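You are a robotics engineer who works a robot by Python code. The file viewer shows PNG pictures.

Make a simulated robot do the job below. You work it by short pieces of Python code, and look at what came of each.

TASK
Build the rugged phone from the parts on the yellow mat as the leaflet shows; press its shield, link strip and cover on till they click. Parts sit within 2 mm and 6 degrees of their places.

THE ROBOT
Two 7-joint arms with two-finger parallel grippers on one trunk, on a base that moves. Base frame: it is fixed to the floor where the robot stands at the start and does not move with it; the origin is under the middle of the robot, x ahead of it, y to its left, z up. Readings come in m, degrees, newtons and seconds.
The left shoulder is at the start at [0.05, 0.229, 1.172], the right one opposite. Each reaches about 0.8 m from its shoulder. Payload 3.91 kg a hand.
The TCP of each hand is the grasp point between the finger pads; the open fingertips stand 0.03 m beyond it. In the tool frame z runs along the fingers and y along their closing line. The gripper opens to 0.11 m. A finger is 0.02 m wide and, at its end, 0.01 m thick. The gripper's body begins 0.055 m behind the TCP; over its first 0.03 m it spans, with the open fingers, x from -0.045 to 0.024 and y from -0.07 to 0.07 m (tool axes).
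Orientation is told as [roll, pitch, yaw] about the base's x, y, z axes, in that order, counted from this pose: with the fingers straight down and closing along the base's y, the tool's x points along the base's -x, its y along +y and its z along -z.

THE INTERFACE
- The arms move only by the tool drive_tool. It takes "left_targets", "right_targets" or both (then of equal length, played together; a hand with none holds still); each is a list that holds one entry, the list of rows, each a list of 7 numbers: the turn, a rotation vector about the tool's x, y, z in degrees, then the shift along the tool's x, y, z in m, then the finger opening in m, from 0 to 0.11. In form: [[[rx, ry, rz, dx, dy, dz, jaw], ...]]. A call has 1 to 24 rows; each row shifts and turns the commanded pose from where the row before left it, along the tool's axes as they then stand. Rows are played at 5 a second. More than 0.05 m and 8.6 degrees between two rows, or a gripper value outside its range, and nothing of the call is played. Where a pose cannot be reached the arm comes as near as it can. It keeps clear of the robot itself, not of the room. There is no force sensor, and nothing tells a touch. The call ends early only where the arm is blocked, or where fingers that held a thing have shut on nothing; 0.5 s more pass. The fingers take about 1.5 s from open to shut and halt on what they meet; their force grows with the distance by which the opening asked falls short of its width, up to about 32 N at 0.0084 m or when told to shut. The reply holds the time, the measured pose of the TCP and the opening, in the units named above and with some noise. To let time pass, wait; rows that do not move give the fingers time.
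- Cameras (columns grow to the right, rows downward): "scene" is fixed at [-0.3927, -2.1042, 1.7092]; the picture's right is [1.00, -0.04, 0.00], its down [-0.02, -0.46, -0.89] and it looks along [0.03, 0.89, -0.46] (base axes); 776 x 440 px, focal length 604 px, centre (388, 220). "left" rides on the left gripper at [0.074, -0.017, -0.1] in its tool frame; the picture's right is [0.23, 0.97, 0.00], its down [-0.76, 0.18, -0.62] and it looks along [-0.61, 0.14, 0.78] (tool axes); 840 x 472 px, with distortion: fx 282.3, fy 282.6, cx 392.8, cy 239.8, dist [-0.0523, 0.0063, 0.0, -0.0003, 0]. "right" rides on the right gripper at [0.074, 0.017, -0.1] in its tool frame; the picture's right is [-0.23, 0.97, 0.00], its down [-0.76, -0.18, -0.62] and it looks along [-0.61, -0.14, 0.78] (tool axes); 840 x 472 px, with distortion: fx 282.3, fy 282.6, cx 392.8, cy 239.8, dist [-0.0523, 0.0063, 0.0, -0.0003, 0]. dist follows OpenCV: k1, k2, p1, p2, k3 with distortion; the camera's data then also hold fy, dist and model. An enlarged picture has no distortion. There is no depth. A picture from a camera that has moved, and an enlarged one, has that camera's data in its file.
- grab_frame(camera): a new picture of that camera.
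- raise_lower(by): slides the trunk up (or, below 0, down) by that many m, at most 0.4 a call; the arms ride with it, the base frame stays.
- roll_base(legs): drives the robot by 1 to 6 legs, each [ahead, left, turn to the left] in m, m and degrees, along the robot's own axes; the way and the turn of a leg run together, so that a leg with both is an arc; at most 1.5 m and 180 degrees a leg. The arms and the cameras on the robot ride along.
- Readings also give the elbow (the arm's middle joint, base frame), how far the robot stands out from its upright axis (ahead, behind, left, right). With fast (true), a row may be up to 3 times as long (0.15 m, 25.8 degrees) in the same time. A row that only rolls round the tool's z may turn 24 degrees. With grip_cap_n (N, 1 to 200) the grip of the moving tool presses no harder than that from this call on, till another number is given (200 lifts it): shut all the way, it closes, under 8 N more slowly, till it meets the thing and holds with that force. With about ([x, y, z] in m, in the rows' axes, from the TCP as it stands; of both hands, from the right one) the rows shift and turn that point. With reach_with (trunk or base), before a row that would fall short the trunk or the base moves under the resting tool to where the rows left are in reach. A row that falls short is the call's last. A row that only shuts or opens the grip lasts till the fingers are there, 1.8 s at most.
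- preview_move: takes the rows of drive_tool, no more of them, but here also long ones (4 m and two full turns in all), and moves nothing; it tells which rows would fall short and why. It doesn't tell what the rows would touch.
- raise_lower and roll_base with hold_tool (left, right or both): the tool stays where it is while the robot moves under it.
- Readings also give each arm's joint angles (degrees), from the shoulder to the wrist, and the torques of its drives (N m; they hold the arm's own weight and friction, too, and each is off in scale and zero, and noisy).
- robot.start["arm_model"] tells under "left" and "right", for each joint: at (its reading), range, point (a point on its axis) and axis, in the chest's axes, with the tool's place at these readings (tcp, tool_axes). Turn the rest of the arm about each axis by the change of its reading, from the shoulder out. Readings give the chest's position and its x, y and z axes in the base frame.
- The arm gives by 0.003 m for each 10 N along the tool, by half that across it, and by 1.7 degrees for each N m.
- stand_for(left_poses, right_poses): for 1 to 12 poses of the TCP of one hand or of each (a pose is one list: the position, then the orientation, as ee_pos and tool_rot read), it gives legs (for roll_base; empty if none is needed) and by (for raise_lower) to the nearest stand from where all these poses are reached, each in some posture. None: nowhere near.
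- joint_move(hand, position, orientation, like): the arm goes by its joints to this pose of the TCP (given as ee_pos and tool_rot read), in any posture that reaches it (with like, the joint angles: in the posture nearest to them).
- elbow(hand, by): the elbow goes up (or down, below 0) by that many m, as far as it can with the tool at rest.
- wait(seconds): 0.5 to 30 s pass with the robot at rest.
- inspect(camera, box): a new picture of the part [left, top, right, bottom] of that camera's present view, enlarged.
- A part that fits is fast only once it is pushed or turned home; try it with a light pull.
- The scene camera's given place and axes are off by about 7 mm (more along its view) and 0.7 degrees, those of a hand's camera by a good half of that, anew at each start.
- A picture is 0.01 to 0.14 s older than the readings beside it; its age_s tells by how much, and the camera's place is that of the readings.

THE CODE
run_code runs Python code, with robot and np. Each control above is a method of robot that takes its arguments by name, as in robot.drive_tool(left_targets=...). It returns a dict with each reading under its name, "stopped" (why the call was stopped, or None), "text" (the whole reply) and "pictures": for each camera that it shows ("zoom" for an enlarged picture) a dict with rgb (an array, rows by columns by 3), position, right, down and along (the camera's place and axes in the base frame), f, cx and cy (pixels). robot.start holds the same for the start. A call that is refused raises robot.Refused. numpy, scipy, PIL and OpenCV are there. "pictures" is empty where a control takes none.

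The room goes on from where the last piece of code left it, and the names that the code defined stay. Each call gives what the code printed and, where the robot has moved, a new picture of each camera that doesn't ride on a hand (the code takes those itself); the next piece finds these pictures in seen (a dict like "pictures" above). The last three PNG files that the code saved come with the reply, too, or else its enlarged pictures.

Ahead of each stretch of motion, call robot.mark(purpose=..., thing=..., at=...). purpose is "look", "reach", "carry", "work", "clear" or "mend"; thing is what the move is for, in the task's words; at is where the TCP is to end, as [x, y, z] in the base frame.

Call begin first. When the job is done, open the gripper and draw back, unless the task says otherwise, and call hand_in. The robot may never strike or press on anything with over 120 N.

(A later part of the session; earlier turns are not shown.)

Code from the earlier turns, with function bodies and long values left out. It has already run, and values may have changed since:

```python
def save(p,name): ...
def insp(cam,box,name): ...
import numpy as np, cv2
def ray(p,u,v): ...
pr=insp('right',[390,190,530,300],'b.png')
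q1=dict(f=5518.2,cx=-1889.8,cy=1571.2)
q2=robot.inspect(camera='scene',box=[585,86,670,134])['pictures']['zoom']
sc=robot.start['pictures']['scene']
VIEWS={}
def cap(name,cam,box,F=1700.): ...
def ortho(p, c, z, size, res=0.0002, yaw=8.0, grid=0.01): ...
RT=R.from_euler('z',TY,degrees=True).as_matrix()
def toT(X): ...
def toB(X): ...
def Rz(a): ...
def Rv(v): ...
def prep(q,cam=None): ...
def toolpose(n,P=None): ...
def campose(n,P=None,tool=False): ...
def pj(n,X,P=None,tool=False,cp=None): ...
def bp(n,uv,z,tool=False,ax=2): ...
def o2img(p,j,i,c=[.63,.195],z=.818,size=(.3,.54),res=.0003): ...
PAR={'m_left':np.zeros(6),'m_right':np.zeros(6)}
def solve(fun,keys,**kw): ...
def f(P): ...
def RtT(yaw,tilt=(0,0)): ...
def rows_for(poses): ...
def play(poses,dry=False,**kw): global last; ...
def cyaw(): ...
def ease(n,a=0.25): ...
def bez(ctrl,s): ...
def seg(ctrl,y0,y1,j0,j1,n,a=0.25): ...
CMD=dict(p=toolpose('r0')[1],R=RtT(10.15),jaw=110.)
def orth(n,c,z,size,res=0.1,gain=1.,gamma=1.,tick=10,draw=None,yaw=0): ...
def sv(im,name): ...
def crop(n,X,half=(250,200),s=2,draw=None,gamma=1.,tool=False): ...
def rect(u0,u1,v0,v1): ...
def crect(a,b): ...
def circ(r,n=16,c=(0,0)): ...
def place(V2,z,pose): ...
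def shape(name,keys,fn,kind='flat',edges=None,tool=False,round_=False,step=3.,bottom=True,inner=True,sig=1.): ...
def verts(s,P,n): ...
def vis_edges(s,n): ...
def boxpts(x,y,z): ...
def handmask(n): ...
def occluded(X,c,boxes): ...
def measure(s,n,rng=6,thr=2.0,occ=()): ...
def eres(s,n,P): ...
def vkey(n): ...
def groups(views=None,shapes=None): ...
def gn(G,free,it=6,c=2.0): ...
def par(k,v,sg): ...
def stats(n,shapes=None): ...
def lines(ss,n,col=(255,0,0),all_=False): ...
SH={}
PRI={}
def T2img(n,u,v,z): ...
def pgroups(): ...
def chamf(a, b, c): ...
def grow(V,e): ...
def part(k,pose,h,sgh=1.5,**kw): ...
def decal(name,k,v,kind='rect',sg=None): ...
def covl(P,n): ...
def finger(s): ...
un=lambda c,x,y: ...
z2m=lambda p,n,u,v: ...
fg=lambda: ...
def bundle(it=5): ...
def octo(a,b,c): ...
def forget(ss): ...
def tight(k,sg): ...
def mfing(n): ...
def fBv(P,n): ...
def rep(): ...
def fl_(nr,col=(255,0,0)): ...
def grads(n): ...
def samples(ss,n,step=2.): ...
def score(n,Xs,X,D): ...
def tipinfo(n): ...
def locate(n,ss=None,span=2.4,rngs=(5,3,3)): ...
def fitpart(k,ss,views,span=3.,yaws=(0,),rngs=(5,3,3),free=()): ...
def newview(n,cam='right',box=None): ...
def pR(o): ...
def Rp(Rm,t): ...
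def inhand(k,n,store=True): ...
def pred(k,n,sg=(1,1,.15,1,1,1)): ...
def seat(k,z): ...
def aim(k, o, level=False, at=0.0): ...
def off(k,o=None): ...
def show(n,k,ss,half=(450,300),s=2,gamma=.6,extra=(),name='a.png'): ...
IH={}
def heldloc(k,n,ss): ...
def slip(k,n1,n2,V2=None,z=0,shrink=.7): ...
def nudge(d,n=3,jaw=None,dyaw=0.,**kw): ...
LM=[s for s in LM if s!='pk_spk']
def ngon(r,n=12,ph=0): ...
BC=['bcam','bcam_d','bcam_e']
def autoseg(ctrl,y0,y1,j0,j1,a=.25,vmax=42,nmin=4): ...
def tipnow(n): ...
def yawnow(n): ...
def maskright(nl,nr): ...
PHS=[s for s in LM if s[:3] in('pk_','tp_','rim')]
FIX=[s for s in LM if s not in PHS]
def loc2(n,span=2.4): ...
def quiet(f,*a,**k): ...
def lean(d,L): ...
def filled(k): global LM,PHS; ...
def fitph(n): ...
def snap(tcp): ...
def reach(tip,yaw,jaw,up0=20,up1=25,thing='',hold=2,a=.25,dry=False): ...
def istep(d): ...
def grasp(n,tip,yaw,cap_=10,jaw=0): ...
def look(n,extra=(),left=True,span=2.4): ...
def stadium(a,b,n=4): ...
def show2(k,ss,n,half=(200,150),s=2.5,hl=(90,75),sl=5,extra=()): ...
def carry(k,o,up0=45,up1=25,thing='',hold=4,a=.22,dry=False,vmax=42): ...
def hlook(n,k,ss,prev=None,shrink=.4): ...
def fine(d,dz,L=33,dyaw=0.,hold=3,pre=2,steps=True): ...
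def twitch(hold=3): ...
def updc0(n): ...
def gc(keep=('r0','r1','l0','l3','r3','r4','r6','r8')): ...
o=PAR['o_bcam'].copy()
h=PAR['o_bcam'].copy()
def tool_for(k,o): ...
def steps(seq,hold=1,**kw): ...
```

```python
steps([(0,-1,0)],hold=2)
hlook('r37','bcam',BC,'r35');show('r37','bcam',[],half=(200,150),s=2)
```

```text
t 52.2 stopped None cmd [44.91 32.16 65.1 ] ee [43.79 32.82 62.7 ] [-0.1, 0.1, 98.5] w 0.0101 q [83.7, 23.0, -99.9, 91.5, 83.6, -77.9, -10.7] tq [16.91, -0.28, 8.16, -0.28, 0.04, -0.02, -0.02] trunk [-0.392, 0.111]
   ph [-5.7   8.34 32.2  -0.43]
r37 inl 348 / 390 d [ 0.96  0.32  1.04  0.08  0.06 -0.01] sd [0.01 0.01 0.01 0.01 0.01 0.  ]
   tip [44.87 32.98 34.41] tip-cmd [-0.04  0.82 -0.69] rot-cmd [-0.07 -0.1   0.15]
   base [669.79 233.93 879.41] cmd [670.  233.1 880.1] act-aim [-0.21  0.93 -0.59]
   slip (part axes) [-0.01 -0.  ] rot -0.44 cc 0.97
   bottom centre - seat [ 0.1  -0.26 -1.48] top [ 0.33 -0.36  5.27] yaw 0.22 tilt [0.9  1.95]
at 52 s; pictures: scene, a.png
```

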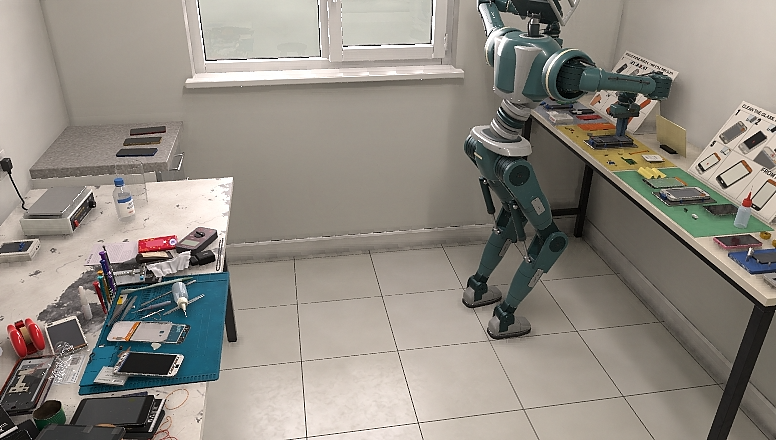

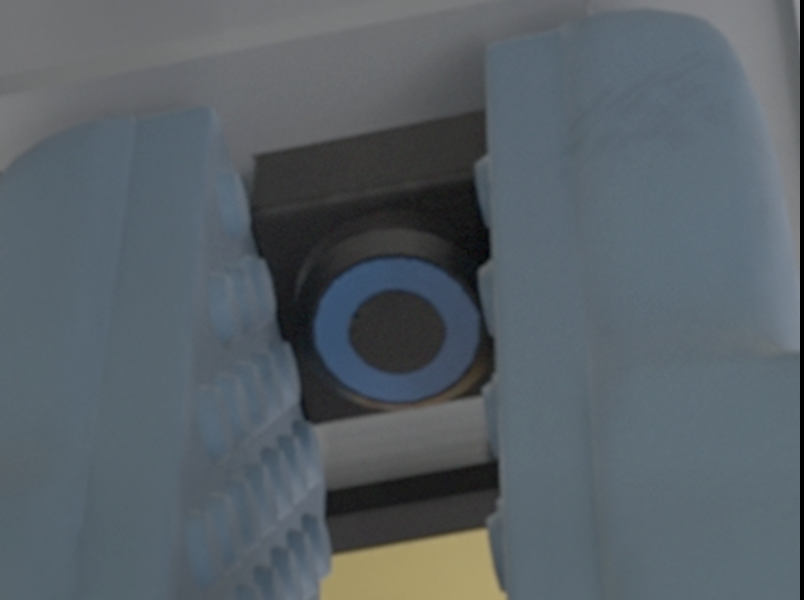

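```python
p=CMD['p']+[0,0,-1];R_=CMD['R']
play([(p,R_,0),(p,R_,17)])
look('r38');par('o_bcam',seat('bcam',.8),[2,2,2,3,5,5]);fitpart('bcam',BC[1:],['r38','l38'],span=1);off('bcam')
show2('bcam',BC[1:],'r38')
c=bp('r1',pj('r1',[112.5+1,133.3+1,15.7-1.7]),16.5)
part('gold',[c[0],c[1],14.04,-.35],6.75,inner=False,step=1.5);SH['gold']['sil']=True
decal('gold_d','gold',[0,0,2.5,4.5],'circ',sg=[.05,.05,1,.5]);decal('gold_e','gold',[0,0,2.6,2.6],'circ',sg=[.05,.05,1,.5]);GO=['gold','gold_d','gold_e']
fitpart('gold',GO,['r1','r0','r32','r31'],span=2,free=['h_gold','gold_d','gold_e'])
sv([crop(n,PAR['o_gold'][:3],(110,110),2.7,gamma=.7,draw=lines(GO,n)) for n in('r1','r32','r38')],'b.png')
```

```text
t 52.9 stopped None cmd [44.91 32.16 64.1 ] ee [43.78 32.73 62.7 ] [-0.1, 0.1, 98.5] w 0.0173 q [83.7, 23.0, -99.9, 91.5, 83.6, -77.9, -10.7] tq [17.04, -0.69, 7.98, -0.24, 0.03, -0.01, -0.01] trunk [-0.392, 0.111]
r38 inl 341 / 399 d [ 0.97  0.3   1.04  0.08  0.06 -0.  ] sd [0.01 0.01 0.01 0.01 0.01 0.  ]
   tip [44.87 32.92 34.41] tip-cmd [-0.04  0.76  0.31] rot-cmd [-0.07 -0.09  0.15]
   base [669.8  233.87 879.41] cmd [670.  233.1 879.1] act-aim [-0.2   0.87  0.41]
l38 inl 433 / 448 d [-0.68  0.17  0.05  0.    0.06  0.04] sd [0.05 0.03 0.06 0.01 0.01 0.  ]
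bcam [44.49 33.26 33.04  1.72 -0.39 -0.32] sd [0.03 0.04 0.03 2.39 0.52 0.63] [{'bcam_d': (12, 12), 'bcam_e': (12, 12)}, {'bcam_d': (5, 5), 'bcam_e': (4, 4)}] {}
   bottom centre - seat [ 0.04  0.22 -5.91] top [0.   0.27 0.84] yaw 2.15 tilt [-0.39 -0.32]
gold [111.82 133.38  14.02  -0.19   0.     0.  ] sd [0.07 0.05 0.09 0.24 0.   0.  ] [{'gold': (32, 38), 'gold_d': (12, 12), 'gold_e': (12, 12)}, {'gold': (20, 38), 'gold_d': (12, 12), 'gold_e': (12, 12)}, {}, {}] {'h_gold': array([ 6.82, -0.07]), 'gold_d': array([ 0.01, -0.04,  2.36,  4.43]), 'gold_e': array([ 0.01, -0.02,  2.57,  2.56])}
at 53 s; pictures: scene, a.png, b.png
```

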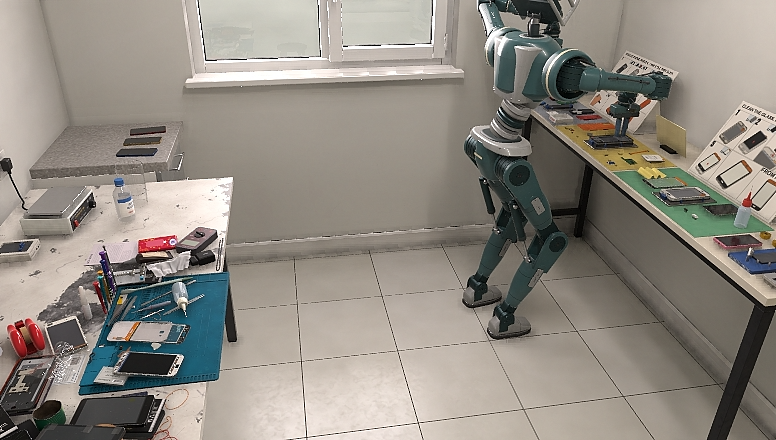

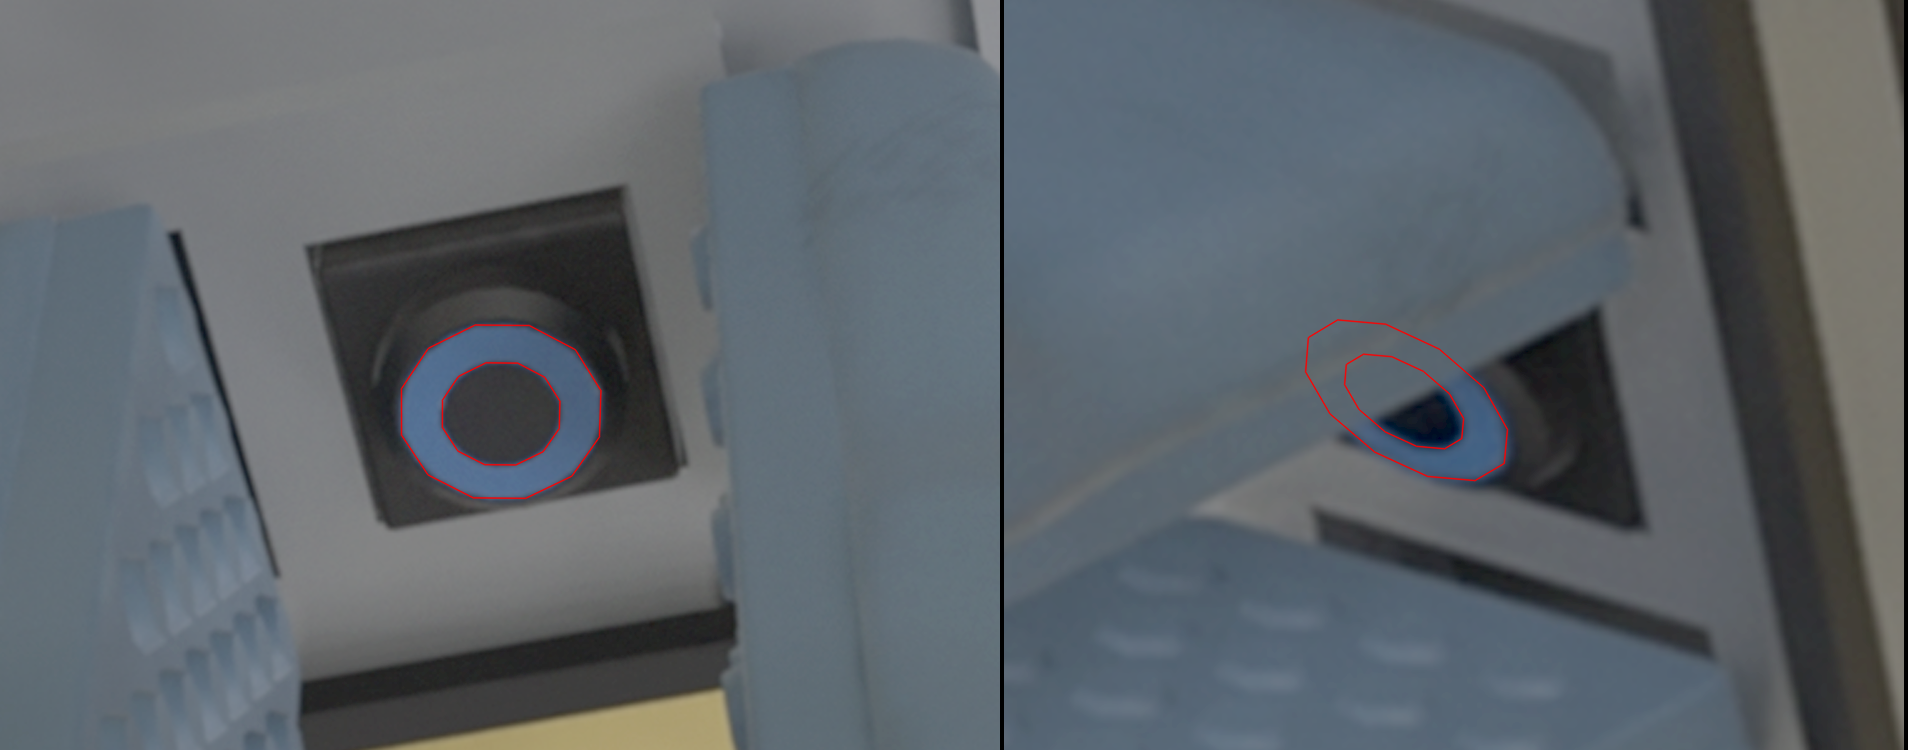

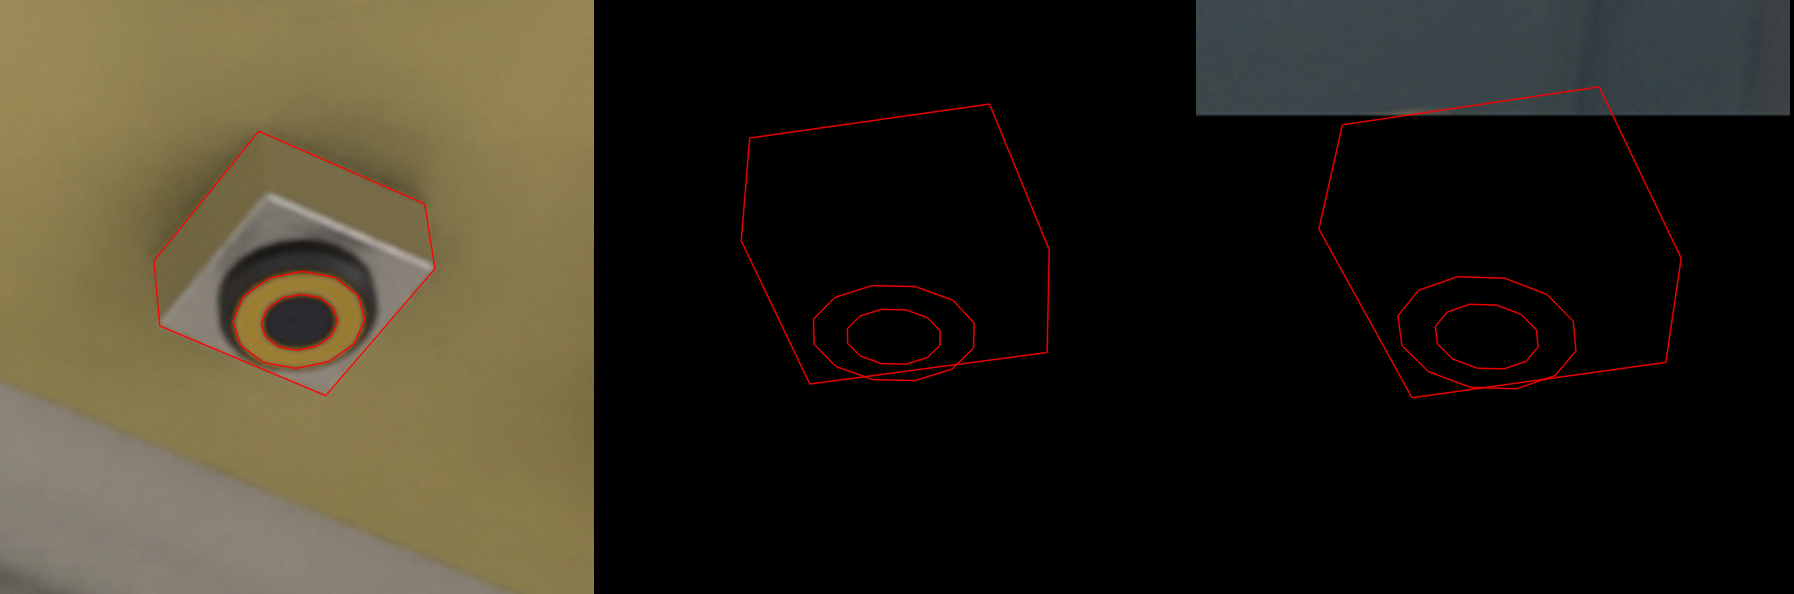

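```python
forget(BC);LM=[s for s in LM if s!='pk_bcam'];PHS=[s for s in PHS if s!='pk_bcam']
def raw2T(n,u,v,z):
    K=np.array([[282.3,0,392.8],[0,282.6,239.8],[0,0,1]]);x,y=cv2.undistortPoints(np.array([[[u,v]]],float),K,np.array([-0.0523,0.0063,0,-0.0003,0]))[0,0]
    q=VIEWS[n];return bp(n,(q['cx']+x*q['f'],q['cy']+y*q['f']),z)
a=raw2T('r2',272,222,7);print('leaflet corner',a,raw2T('r1',383,270,7),raw2T('r0',427,244,7),raw2T('r0',633,237,7))
print('card stand',raw2T('r1',168,220,6),raw2T('r1',243,252,6),raw2T('r1',248,236,6))
def sceneT(p,u,v,vv):
    o_,d=ray(p,u,v);o_=toT(o_+[0.006,-0.045,0]);d=d@RT;return o_+d*(vv-o_[1])/d[1]
q1.update({k:sc[k] for k in('position','right','down','along')})
print('scene bottom',sceneT(q2,440,438,a[1]),'top',sceneT(q1,768,226,a[1]))
pz=robot.inspect(camera='scene',box=[560,40,700,180])['pictures']['zoom'];save(pz,'a.png')
print('card top',sceneT(pz,470,232,20),sceneT(pz,565,282,-130))
```

```text
leaflet corner [154.01 107.1    7.  ] [155.8  104.47   7.  ] [154.04 106.62   7.  ] [157.13 529.61   7.  ]
card stand [ 203.64 -134.3     6.  ] [210.29 -51.75   6.  ] [183.02 -51.15   6.  ]
scene bottom [159.29 107.1    3.05] top [315.58 107.1  263.89]
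card top [188.96  20.   119.26] [ 232.65 -130.     98.62]
at 53 s; pictures: a.png
```

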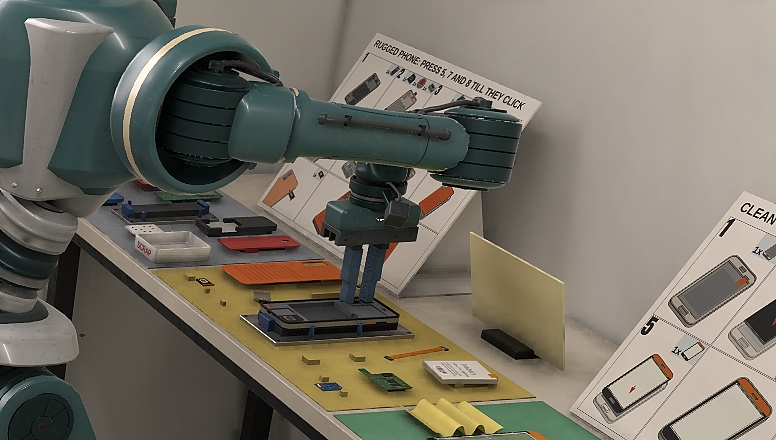

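```python
gc();C0=np.array([0,.4,.2]);o=PAR['o_gold'].copy()
reach([o[0],o[1],11.4],-.35,23,up0=28,up1=28,thing='gold camera',hold=2,dry=True)
reach([o[0],o[1],11.4],-.35,23,up0=28,up1=28,thing='gold camera',hold=2)
look('r39',left=False);par('o_gold',o,[2,2,.05,2,0,0]);fitpart('gold',GO,['r39'],span=1);print(o)
show('r39','gold',GO,half=(300,200),s=2)
```

```text
[[ 45.   32.2  65.4  89.4  23. ]
 [ 45.8  33.4  68.7  86.1  23. ]
 [ 48.8  38.1  72.8  80.8  23. ]
 [ 55.9  48.8  75.8  73.2  23. ]
 [ 65.6  63.5  76.2  65.2  23. ]
 [ 76.1  79.4  74.5  57.1  23. ]
 [ 86.2  94.7  71.1  49.1  23. ]
 [ 95.  108.2  66.8  41.   23. ]
 [102.1 118.9  61.9  33.   23. ]
 [107.1 126.5  56.8  24.9  23. ]
 [110.1 131.   51.6  16.8  23. ]
 [111.3 132.9  46.8   9.3  23. ]
 [111.6 133.3  43.5   3.9  23. ]
 [111.6 133.4  41.5   0.7  23. ]
 [111.6 133.4  40.8  -0.3  23. ]
 [111.6 133.4  40.8  -0.3  23. ]
 [111.6 133.4  40.8  -0.3  23. ]]
every row is in reach
t 56.4 stopped None cmd [111.65 133.36  40.8 ] ee [113.06 134.78  40.6 ] [0.1, 0.3, 7.8] w 0.0232 q [78.4, -2.1, -95.8, 49.1, 84.8, -78.5, 62.7] tq [19.48, -2.18, 5.74, -0.25, 0.06, 0.01, -0.04] trunk [-0.392, 0.111]
r39 inl 100 / 104 d [-0.13  0.09  0.59  0.01 -0.14 -0.02] sd [0.01 0.01 0.02 0.01 0.02 0.  ]
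   tip [113.2  134.08  11.22] tip-cmd [1.55 0.72 0.42] rot-cmd [-0.01  0.12  0.09]
   base [723.5  343.55 856.22] cmd [722.  342.6 855.8] act-aim [1.5  0.55 0.22]
gold [111.81 133.42  14.03  -0.21   0.     0.  ] sd [0.03 0.01 0.05 0.1  0.   0.  ] [{'gold': (34, 38), 'gold_d': (8, 12), 'gold_e': (5, 12)}] {}
[111.82 133.38  14.02  -0.19   0.     0.  ]
at 56 s; pictures: scene, a.png
```

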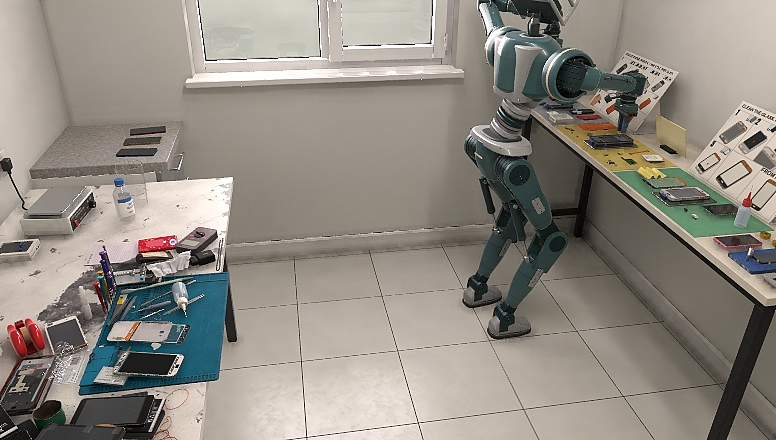

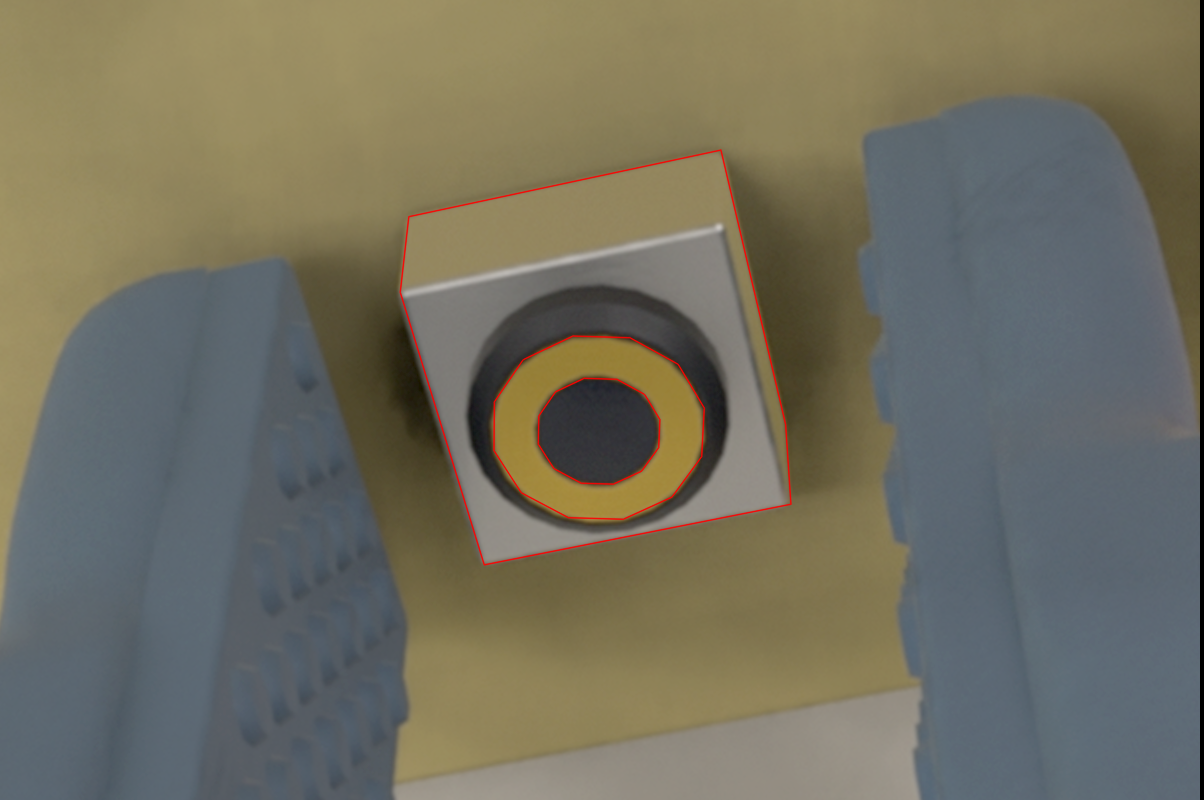

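```python
fitpart('gold',GO,['r39','r1','r0'],span=0,free=['h_gold','gold_d','gold_e']);o=PAR['o_gold'].copy()
play([(CMD['p'],CMD['R'],0)],grip_cap_n=12)
look('r40');par('o_gold',o+[0,.6,0,0,0,0],[2,2,1,3,3,3]);fitpart('gold',GO,['r40','l40'],span=.8);inhand('gold','r40')
show2('gold',GO,'r40')
```

```text
gold [111.81 133.4   13.96  -0.28   0.     0.  ] sd [0.02 0.01 0.03 0.09 0.   0.  ] [{'gold': (32, 38), 'gold_d': (12, 12), 'gold_e': (12, 12)}, {'gold': (32, 38), 'gold_d': (12, 12), 'gold_e': (12, 12)}, {'gold': (20, 38), 'gold_d': (12, 12), 'gold_e': (12, 12)}] {'h_gold': array([ 6.69, -0.04]), 'gold_d': array([ 0.04, -0.07,  2.49,  4.46]), 'gold_e': array([-0.  , -0.05,  2.66,  2.63])}
t 57.9 stopped None cmd [111.65 133.36  40.8 ] ee [112.96 134.79  40.6 ] [0.1, 0.3, 7.8] w 0.0135 q [78.4, -2.1, -95.8, 49.1, 84.8, -78.4, 62.7] tq [19.44, -1.94, 5.81, -0.32, 0.05, 0.0, 0.0] trunk [-0.392, 0.111]
r40 inl 99 / 102 d [-0.12  0.15  0.6   0.01 -0.14 -0.02] sd [0.01 0.01 0.02 0.01 0.02 0.  ]
   tip [113.1  134.14  11.18] tip-cmd [1.45 0.78 0.38] rot-cmd [-0.    0.13  0.14]
   base [723.39 343.59 856.18] cmd [722.  342.6 855.8] act-aim [1.39 0.59 0.18]
l40 inl 504 / 516 d [-0.65  0.16  0.02  0.01  0.07  0.04] sd [0.05 0.03 0.06 0.01 0.01 0.  ]
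gold [111.32 134.26  14.1   -0.3   -0.06  -0.06] sd [0.07 0.02 0.12 0.25 0.31 0.12] [{'gold': (15, 15), 'gold_d': (12, 12), 'gold_e': (12, 12)}, {}] {}
   in hand [ 1.78  0.11 -2.92 -0.09 -0.05 -0.18]
at 58 s; pictures: scene, a.png
```

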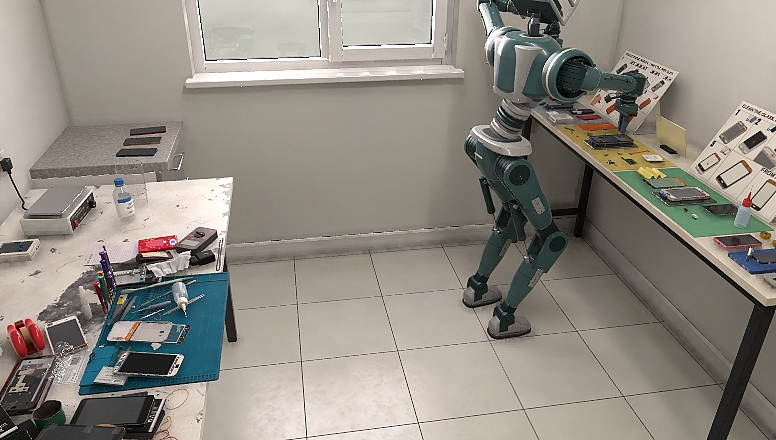

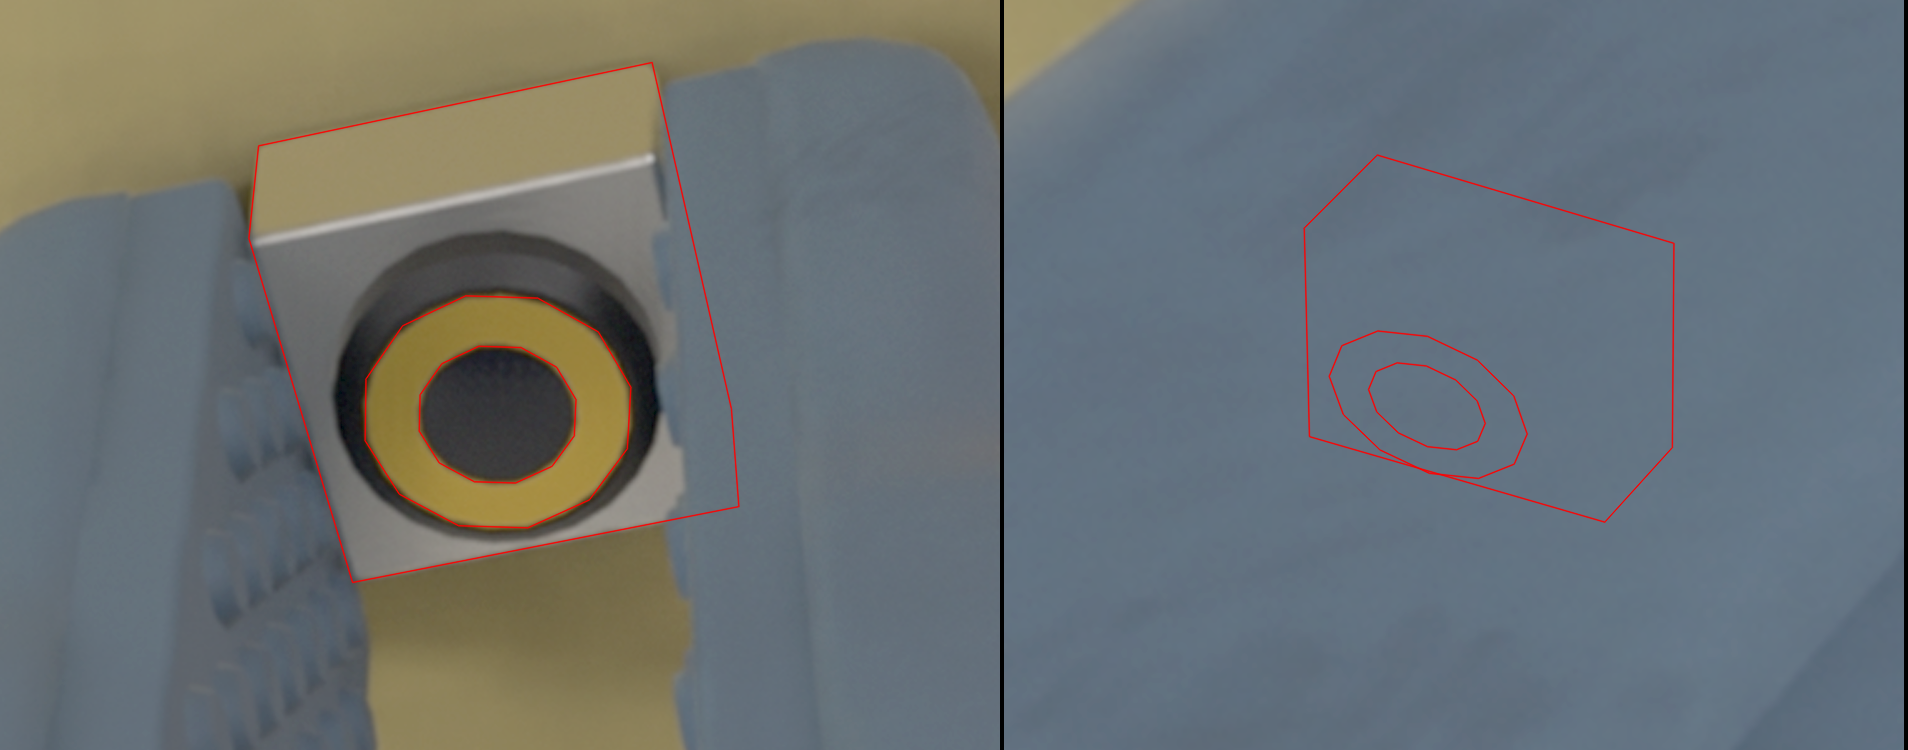

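```python
forget(GO)
def carry(k,o,up0=45,up1=25,thing='',hold=2,a=.22,dry=False,vmax=42,down=0):
    tg,y=tool_for(k,o);print('want',toB(tg)*1000,y);fin=snap(tg);tg=fin+[0,0,down];p0=CMD['p'].copy();j=CMD['jaw']
    if not dry: robot.mark(purpose='carry',thing=thing,at=list(toB(fin)))
    ps=autoseg([p0,p0+[0,0,up0*.6],p0+[0,0,up0],tg+[0,0,up1],tg+[0,0,up1*.4],tg],cyaw(),y,j,j,a,vmax=vmax)
    ps+=[(tg-[0,0,i+1],ps[-1][1],j) for i in range(down)]
    ps=ps+ps[-1:]*hold;assert len(ps)<=24,len(ps)
    return play(ps,dry=dry)
carry('gold',seat('gold',2.92+2.8),up0=55,up1=18,thing='gold camera',hold=2,vmax=34,down=3)
hlook('r41','gold',GO,'r40');show('r41','gold',[],half=(200,150),s=2.5)
```

```text
want [688.08 236.24 880.01] -0.3369914164036478
t 61.0 stopped None cmd [63.09 32.13 64.8 ] ee [62.45 33.33 66.3 ] [0.3, -0.1, 7.8] w 0.0135 q [82.7, 22.5, -98.2, 87.3, 83.6, -78.5, 76.3] tq [17.52, -0.74, 8.16, -0.27, 0.06, 0.01, -0.01] trunk [-0.392, 0.111]
   ph [-5.68  8.37 32.2  -0.4 ]
r41 inl 297 / 307 d [ 0.45 -0.68 -0.63  0.06 -0.03  0.03] sd [0.01 0.01 0.01 0.   0.01 0.  ]
   tip [63.5  32.43 35.71] tip-cmd [0.42 0.3  0.91] rot-cmd [ 0.23 -0.13  0.13]
   base [688.32 235.82 880.71] cmd [688.  235.6 879.8] act-aim [ 0.32 -0.18  0.71]
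   slip (part axes) [-0.   -0.01] rot 0.05 cc 0.99
   bottom centre - seat [ 0.25 -0.37 -0.28] top [ 0.22 -0.39  6.42] yaw 0.11 tilt [ 0.17 -0.32]
at 61 s; pictures: scene, a.png
```

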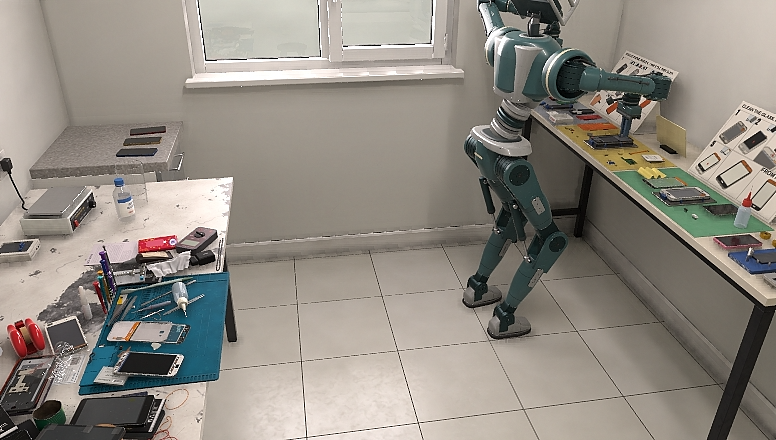

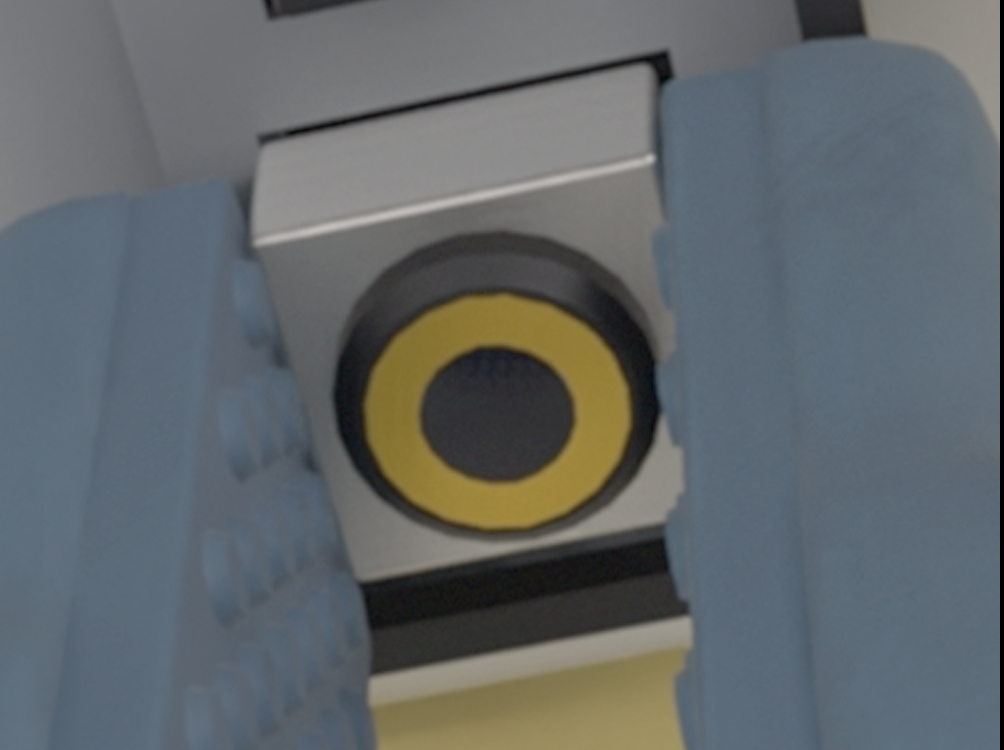

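```python
steps([(0,0,-1.25)],hold=2)
hlook('r42','gold',GO,'r41');show('r42','gold',[],half=(200,150),s=2)
```

```text
t 61.8 stopped None cmd [63.09 32.13 63.55] ee [63.41 33.   63.8 ] [0.3, -0.2, 7.8] w 0.0135 q [82.6, 22.4, -98.3, 87.1, 83.5, -78.4, 76.3] tq [16.53, -1.07, 6.85, -0.38, 0.01, 0.15, -0.01] trunk [-0.392, 0.111]
   ph [-5.67  8.33 32.2  -0.42]
r42 inl 297 / 307 d [-1.25 -0.02  0.23  0.05 -0.    0.12] sd [0.01 0.01 0.01 0.   0.01 0.  ]
   tip [63.5  32.51 34.74] tip-cmd [0.42 0.37 1.19] rot-cmd [ 0.19 -0.2   0.12]
   base [688.27 235.91 879.74] cmd [688.   235.6  878.55] act-aim [ 0.27 -0.09  0.74]
   slip (part axes) [ 0. -0.] rot 0.04 cc 1.0
   bottom centre - seat [ 0.24 -0.23 -1.25] top [ 0.19 -0.25  5.45] yaw 0.11 tilt [ 0.14 -0.38]
at 62 s; pictures: scene, a.png
```

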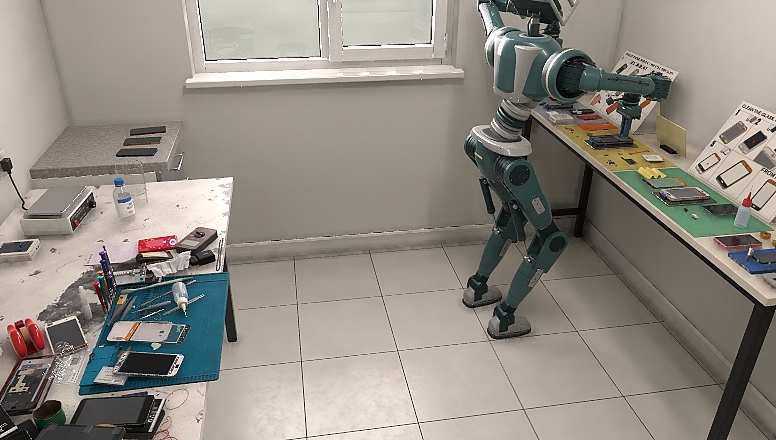

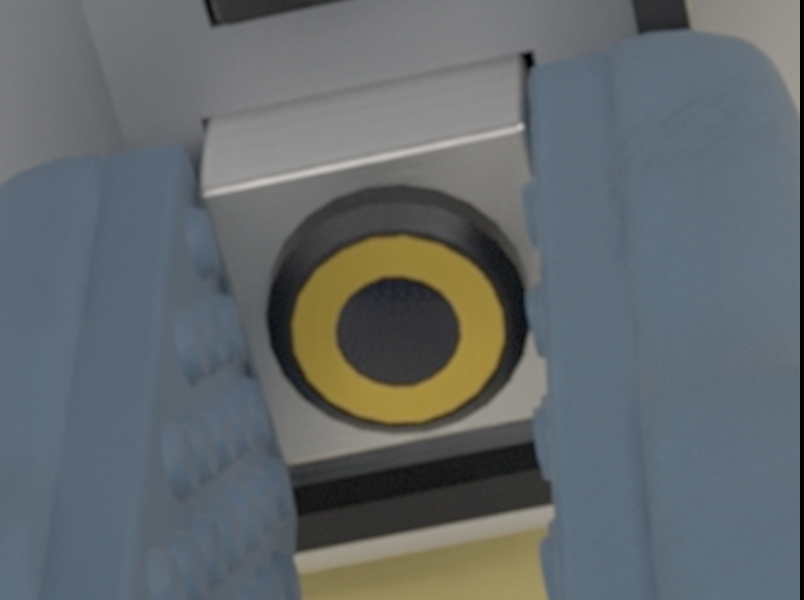

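```python
robot.mark(purpose='clear',thing='gold camera',at=list(toB(CMD['p'])))
play([(CMD['p'],CMD['R'],19)])
look('r43');fitph('r43');par('o_gold',seat('gold',.8),[2,2,2,3,5,5]);fitpart('gold',GO[1:],['r43','l43'],span=1);off('gold')
show2('gold',GO[1:],'r43')
sv([orth(n,(-65,-180),8.5,(125,90),.15,gamma=.7) for n in('r0','rs','r8')],'b.png')
```

```text
t 62.4 stopped None cmd [63.09 32.13 63.55] ee [64.5  34.26 64.4 ] [0.3, -0.2, 7.7] w 0.0196 q [82.6, 22.4, -98.3, 87.0, 83.4, -78.4, 76.3] tq [15.99, -0.39, 6.84, 0.2, 0.17, 0.0, 0.02] trunk [-0.392, 0.111]
r43 inl 281 / 331 d [-0.22 -0.44  0.03  0.08 -0.04  0.19] sd [0.01 0.01 0.01 0.01 0.01 0.01]
   tip [64.46 32.87 34.65] tip-cmd [1.37 0.74 1.1 ] rot-cmd [ 0.12 -0.22  0.24]
   base [689.15 236.44 879.65] cmd [688.   235.6  878.55] act-aim [1.15 0.44 0.65]
l43 inl 435 / 469 d [-0.62 -0.02  0.4   0.02  0.16  0.09] sd [0.05 0.04 0.06 0.01 0.01 0.01]
   ph [-5.67  8.36 32.2  -0.6 ]
gold [61.82 32.57 32.85 -0.25  0.26 -0.48] sd [0.03 0.02 0.04 2.9  0.42 0.33] [{'gold_d': (12, 12), 'gold_e': (12, 12)}, {'gold_d': (6, 7), 'gold_e': (9, 9)}] {}
   bottom centre - seat [ 0.28 -0.08 -6.05] top [ 0.22 -0.11  0.64] yaw 0.34 tilt [ 0.26 -0.48]
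Traceback (most recent call last):
  File "code82", line 5, in <module>
    sv([orth(n,(-65,-180),8.5,(125,90),.15,gamma=.7) for n in('r0','rs','r8')],'b.png')
        ~~~~^^^^^^^^^^^^^^^^^^^^^^^^^^^^^^^^^^^^^^^^
KeyError: 'rgb'
at 62 s; pictures: scene, a.png
```

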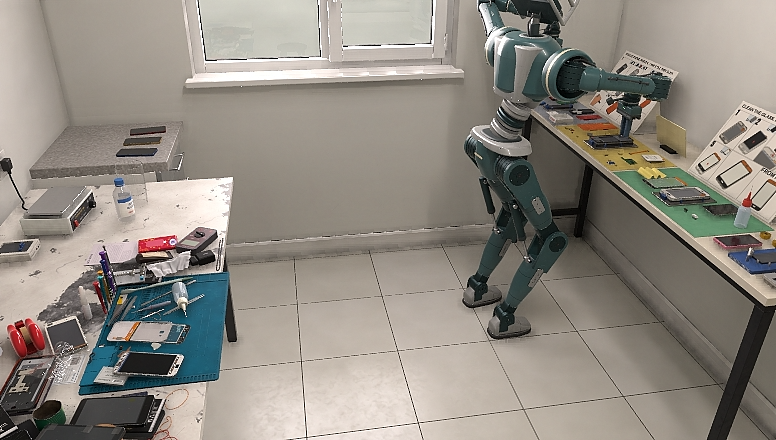

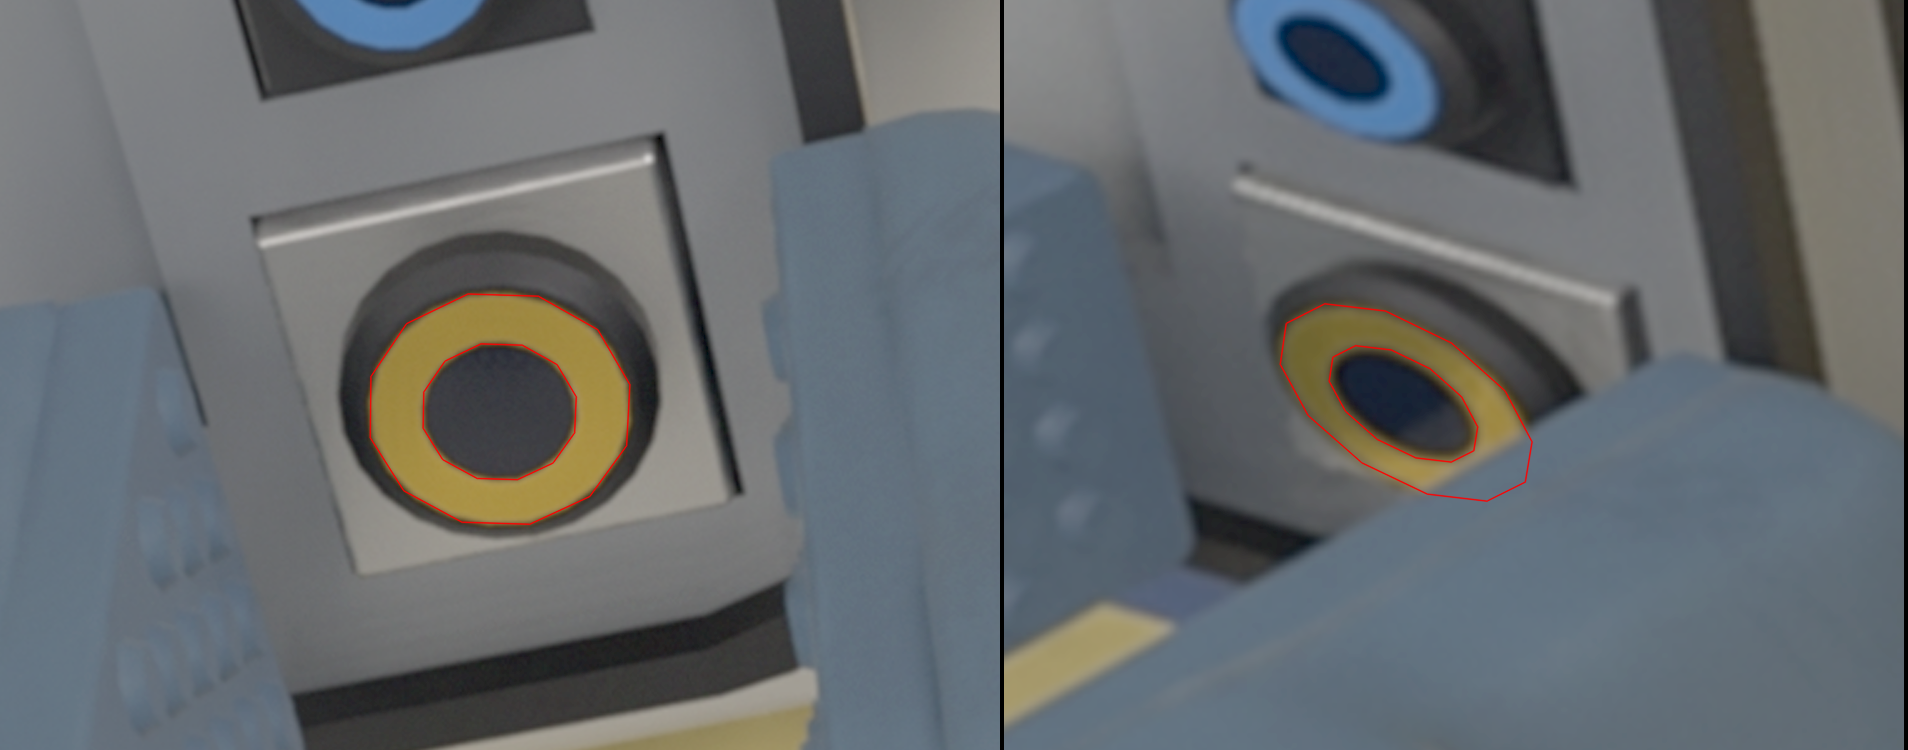

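```python
forget(GO);LM=[s for s in LM if s!='pk_gold'];PHS=[s for s in PHS if s!='pk_gold']
VIEWS['rs']['rgb']=pr['rgb']
locate('rs',['pA','pB','pC','pD','mat','sNR'],span=1)
sv([orth(n,(-65,-180),8.5,(125,90),.15,gamma=.7) for n in('r0','rs','r8')],'b.png')
p=insp('scene',[598,152,648,180],'c.png')
```

```text
rs inl 88 / 91 d [-0.63  0.54  0.25  0.08 -0.    0.04] sd [0.3  0.37 0.34 0.05 0.05 0.04]
Traceback (most recent call last):
  File "code83", line 3, in <module>
    locate('rs',['pA','pB','pC','pD','mat','sNR'],span=1)
    ~~~~~~^^^^^^^^^^^^^^^^^^^^^^^^^^^^^^^^^^^^^^^^^^^^^^^
KeyError: 'cmd'
at 62 s; pictures: none, as the robot has not moved
```

```python
sv([orth(n,(-65,-180),8.5,(125,90),.15,gamma=.7) for n in('r0','rs','r8')],'b.png')
p=insp('scene',[598,152,648,180],'c.png')
```

```text
at 62 s; pictures: b.png, c.png
```

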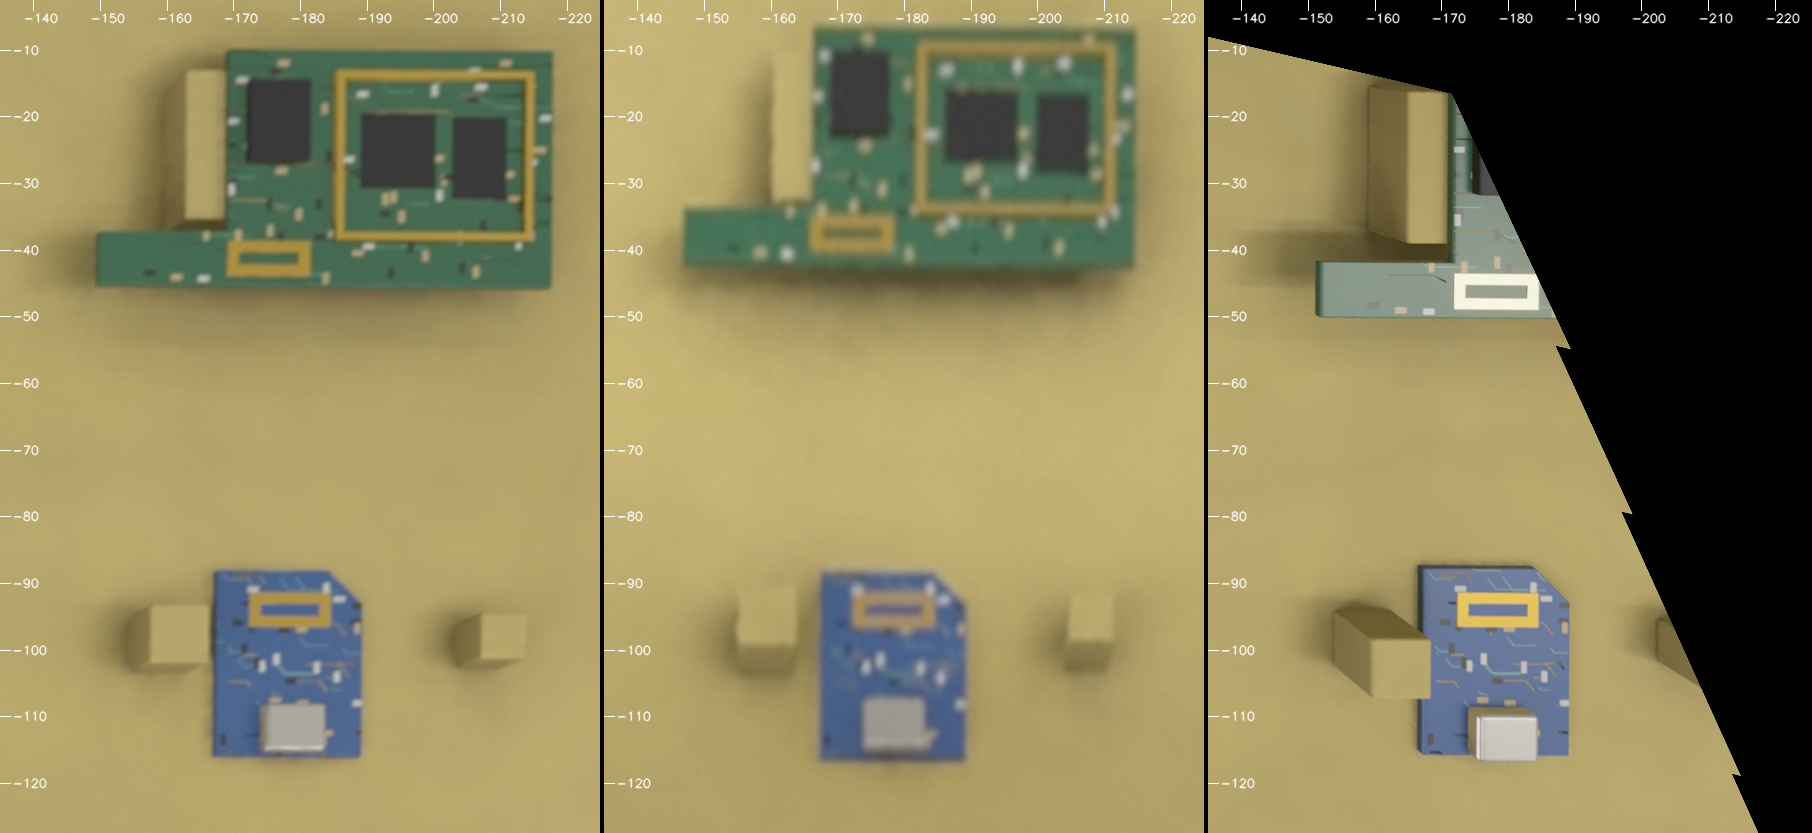

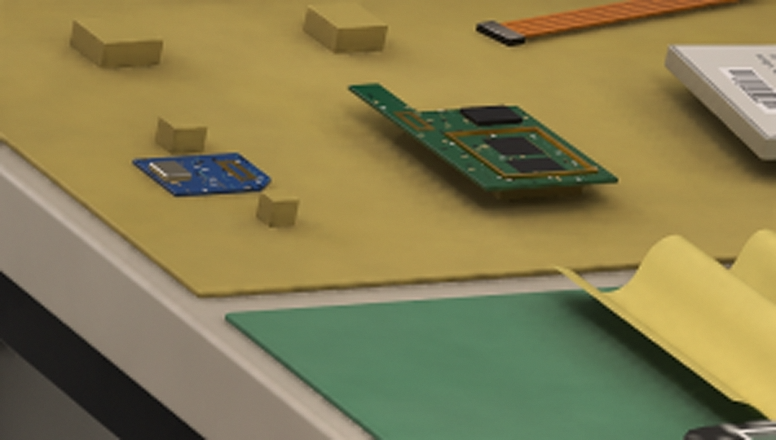

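```python
part('blue',[-102,-178,8.4,-.35],1.2,sgh=.3,inner=False,step=2.);SH['blue']['sil']=True
decal('blue_c','blue',[8,-.3,.7,5.2,12.2],sg=[.5,.5,.7,.3,.3]);decal('blue_ci','blue',[8,-.3,.7,1.8,8.8],sg=[.5,.5,.7,.3,.3]);BL=['blue','blue_c']
fitpart('blue',BL,['r8','r6','r0','rs'],span=1,free=['h_blue','blue_c'])
gc(keep=('r0','r1','l0','l3','r3','r4','r6','r8','rs'));o=PAR['o_blue'].copy()
MB=np.array([.1,.45,.3])
def snap(tcp): return np.array(tcp)-MB@RT
reach([o[0],o[1]-.5,8.6],89.65,38,up0=30,up1=45,thing='blue board',hold=2,dry=True)
```

```text
blue [-101.95 -178.38    8.29   -0.36    0.      0.  ] sd [0.01 0.02 0.02 0.04 0.   0.  ] [{'blue': (35, 42), 'blue_c': (8, 8)}, {'blue': (34, 42), 'blue_c': (8, 8)}, {'blue': (38, 42), 'blue_c': (8, 8)}, {'blue': (42, 42), 'blue_c': (8, 8)}] {'h_blue': array([ 1.04, -0.05]), 'blue_c': array([ 7.98,  0.03,  0.23,  5.18, 12.18])}
[[  63.    32.    64.8    0.6   25.3]
 [  61.5   30.1   68.1    3.4   31.7]
 [  55.4   22.3   72.8    8.1   38. ]
 [  41.3    4.2   77.3   14.7   38. ]
 [  19.9  -23.2   80.1   22.2   38. ]
 [  -4.2  -54.    80.7   29.7   38. ]
 [ -28.3  -84.9   79.3   37.2   38. ]
 [ -50.5 -113.2   76.2   44.7   38. ]
 [ -69.2 -137.3   71.8   52.2   38. ]
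 [ -83.8 -155.8   66.3   59.7   38. ]
 [ -93.7 -168.6   60.    67.2   38. ]
 [ -99.4 -175.9   53.1   74.7   38. ]
 [-101.6 -178.7   46.7   81.2   38. ]
 [-102.1 -179.3   42.    85.9   38. ]
 [-102.1 -179.3   39.2   88.7   38. ]
 [-102.1 -179.3   38.3   89.6   38. ]
 [-102.1 -179.3   38.3   89.6   38. ]
 [-102.1 -179.3   38.3   89.6   38. ]]
every row is in reach
at 62 s; pictures: scene
```

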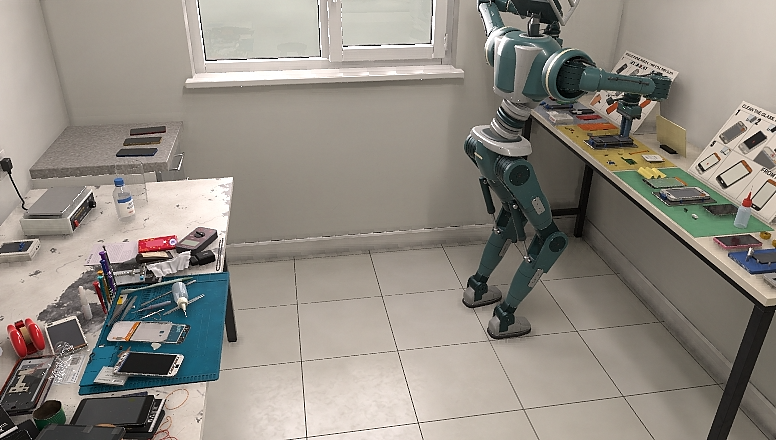

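```python
reach([o[0],o[1]-.5,8.6],89.65,38,up0=34,up1=45,thing='blue board',hold=2)
newview('r44');print(locate('r44',FIX+BL));updc0('r44');fitpart('blue',BL,['r44'],span=0);print(o)
show('r44','blue',BL,half=(420,260),s=2,extra=FIX)
```

```text
t 66.1 stopped None cmd [-102.11 -179.31   38.3 ] ee [-101.69 -178.18   39.4 ] [0.3, 0.0, 97.8] w 0.0382 q [82.6, 68.3, -113.7, 136.2, 65.2, -71.6, -7.1] tq [9.48, -0.3, 5.4, 0.9, 0.11, -0.12, -0.03] trunk [-0.392, 0.111]
r44 inl 74 / 83 d [-0.27  0.13  0.65 -0.03  0.08  0.09] sd [0.04 0.03 0.04 0.06 0.07 0.02]
   tip [-101.65 -178.18    9.46] tip-cmd [0.46 1.14 1.16] rot-cmd [-0.07  0.19  0.16]
{'mat': (17, 17), 'pC': (9, 10), 'pD': (5, 6), 'blue': (36, 42), 'blue_c': (7, 8)}
   base [554.23   4.46 854.46] cmd [553.84   3.22 853.3 ] act-aim [0.23 0.46 0.46]
blue [-101.96 -178.5     8.48   -0.46    0.      0.  ] sd [0.01 0.04 0.06 0.05 0.   0.  ] [{'blue': (40, 42), 'blue_c': (8, 8)}] {}
[-101.95 -178.38    8.29   -0.36    0.      0.  ]
at 66 s; pictures: scene, a.png
```

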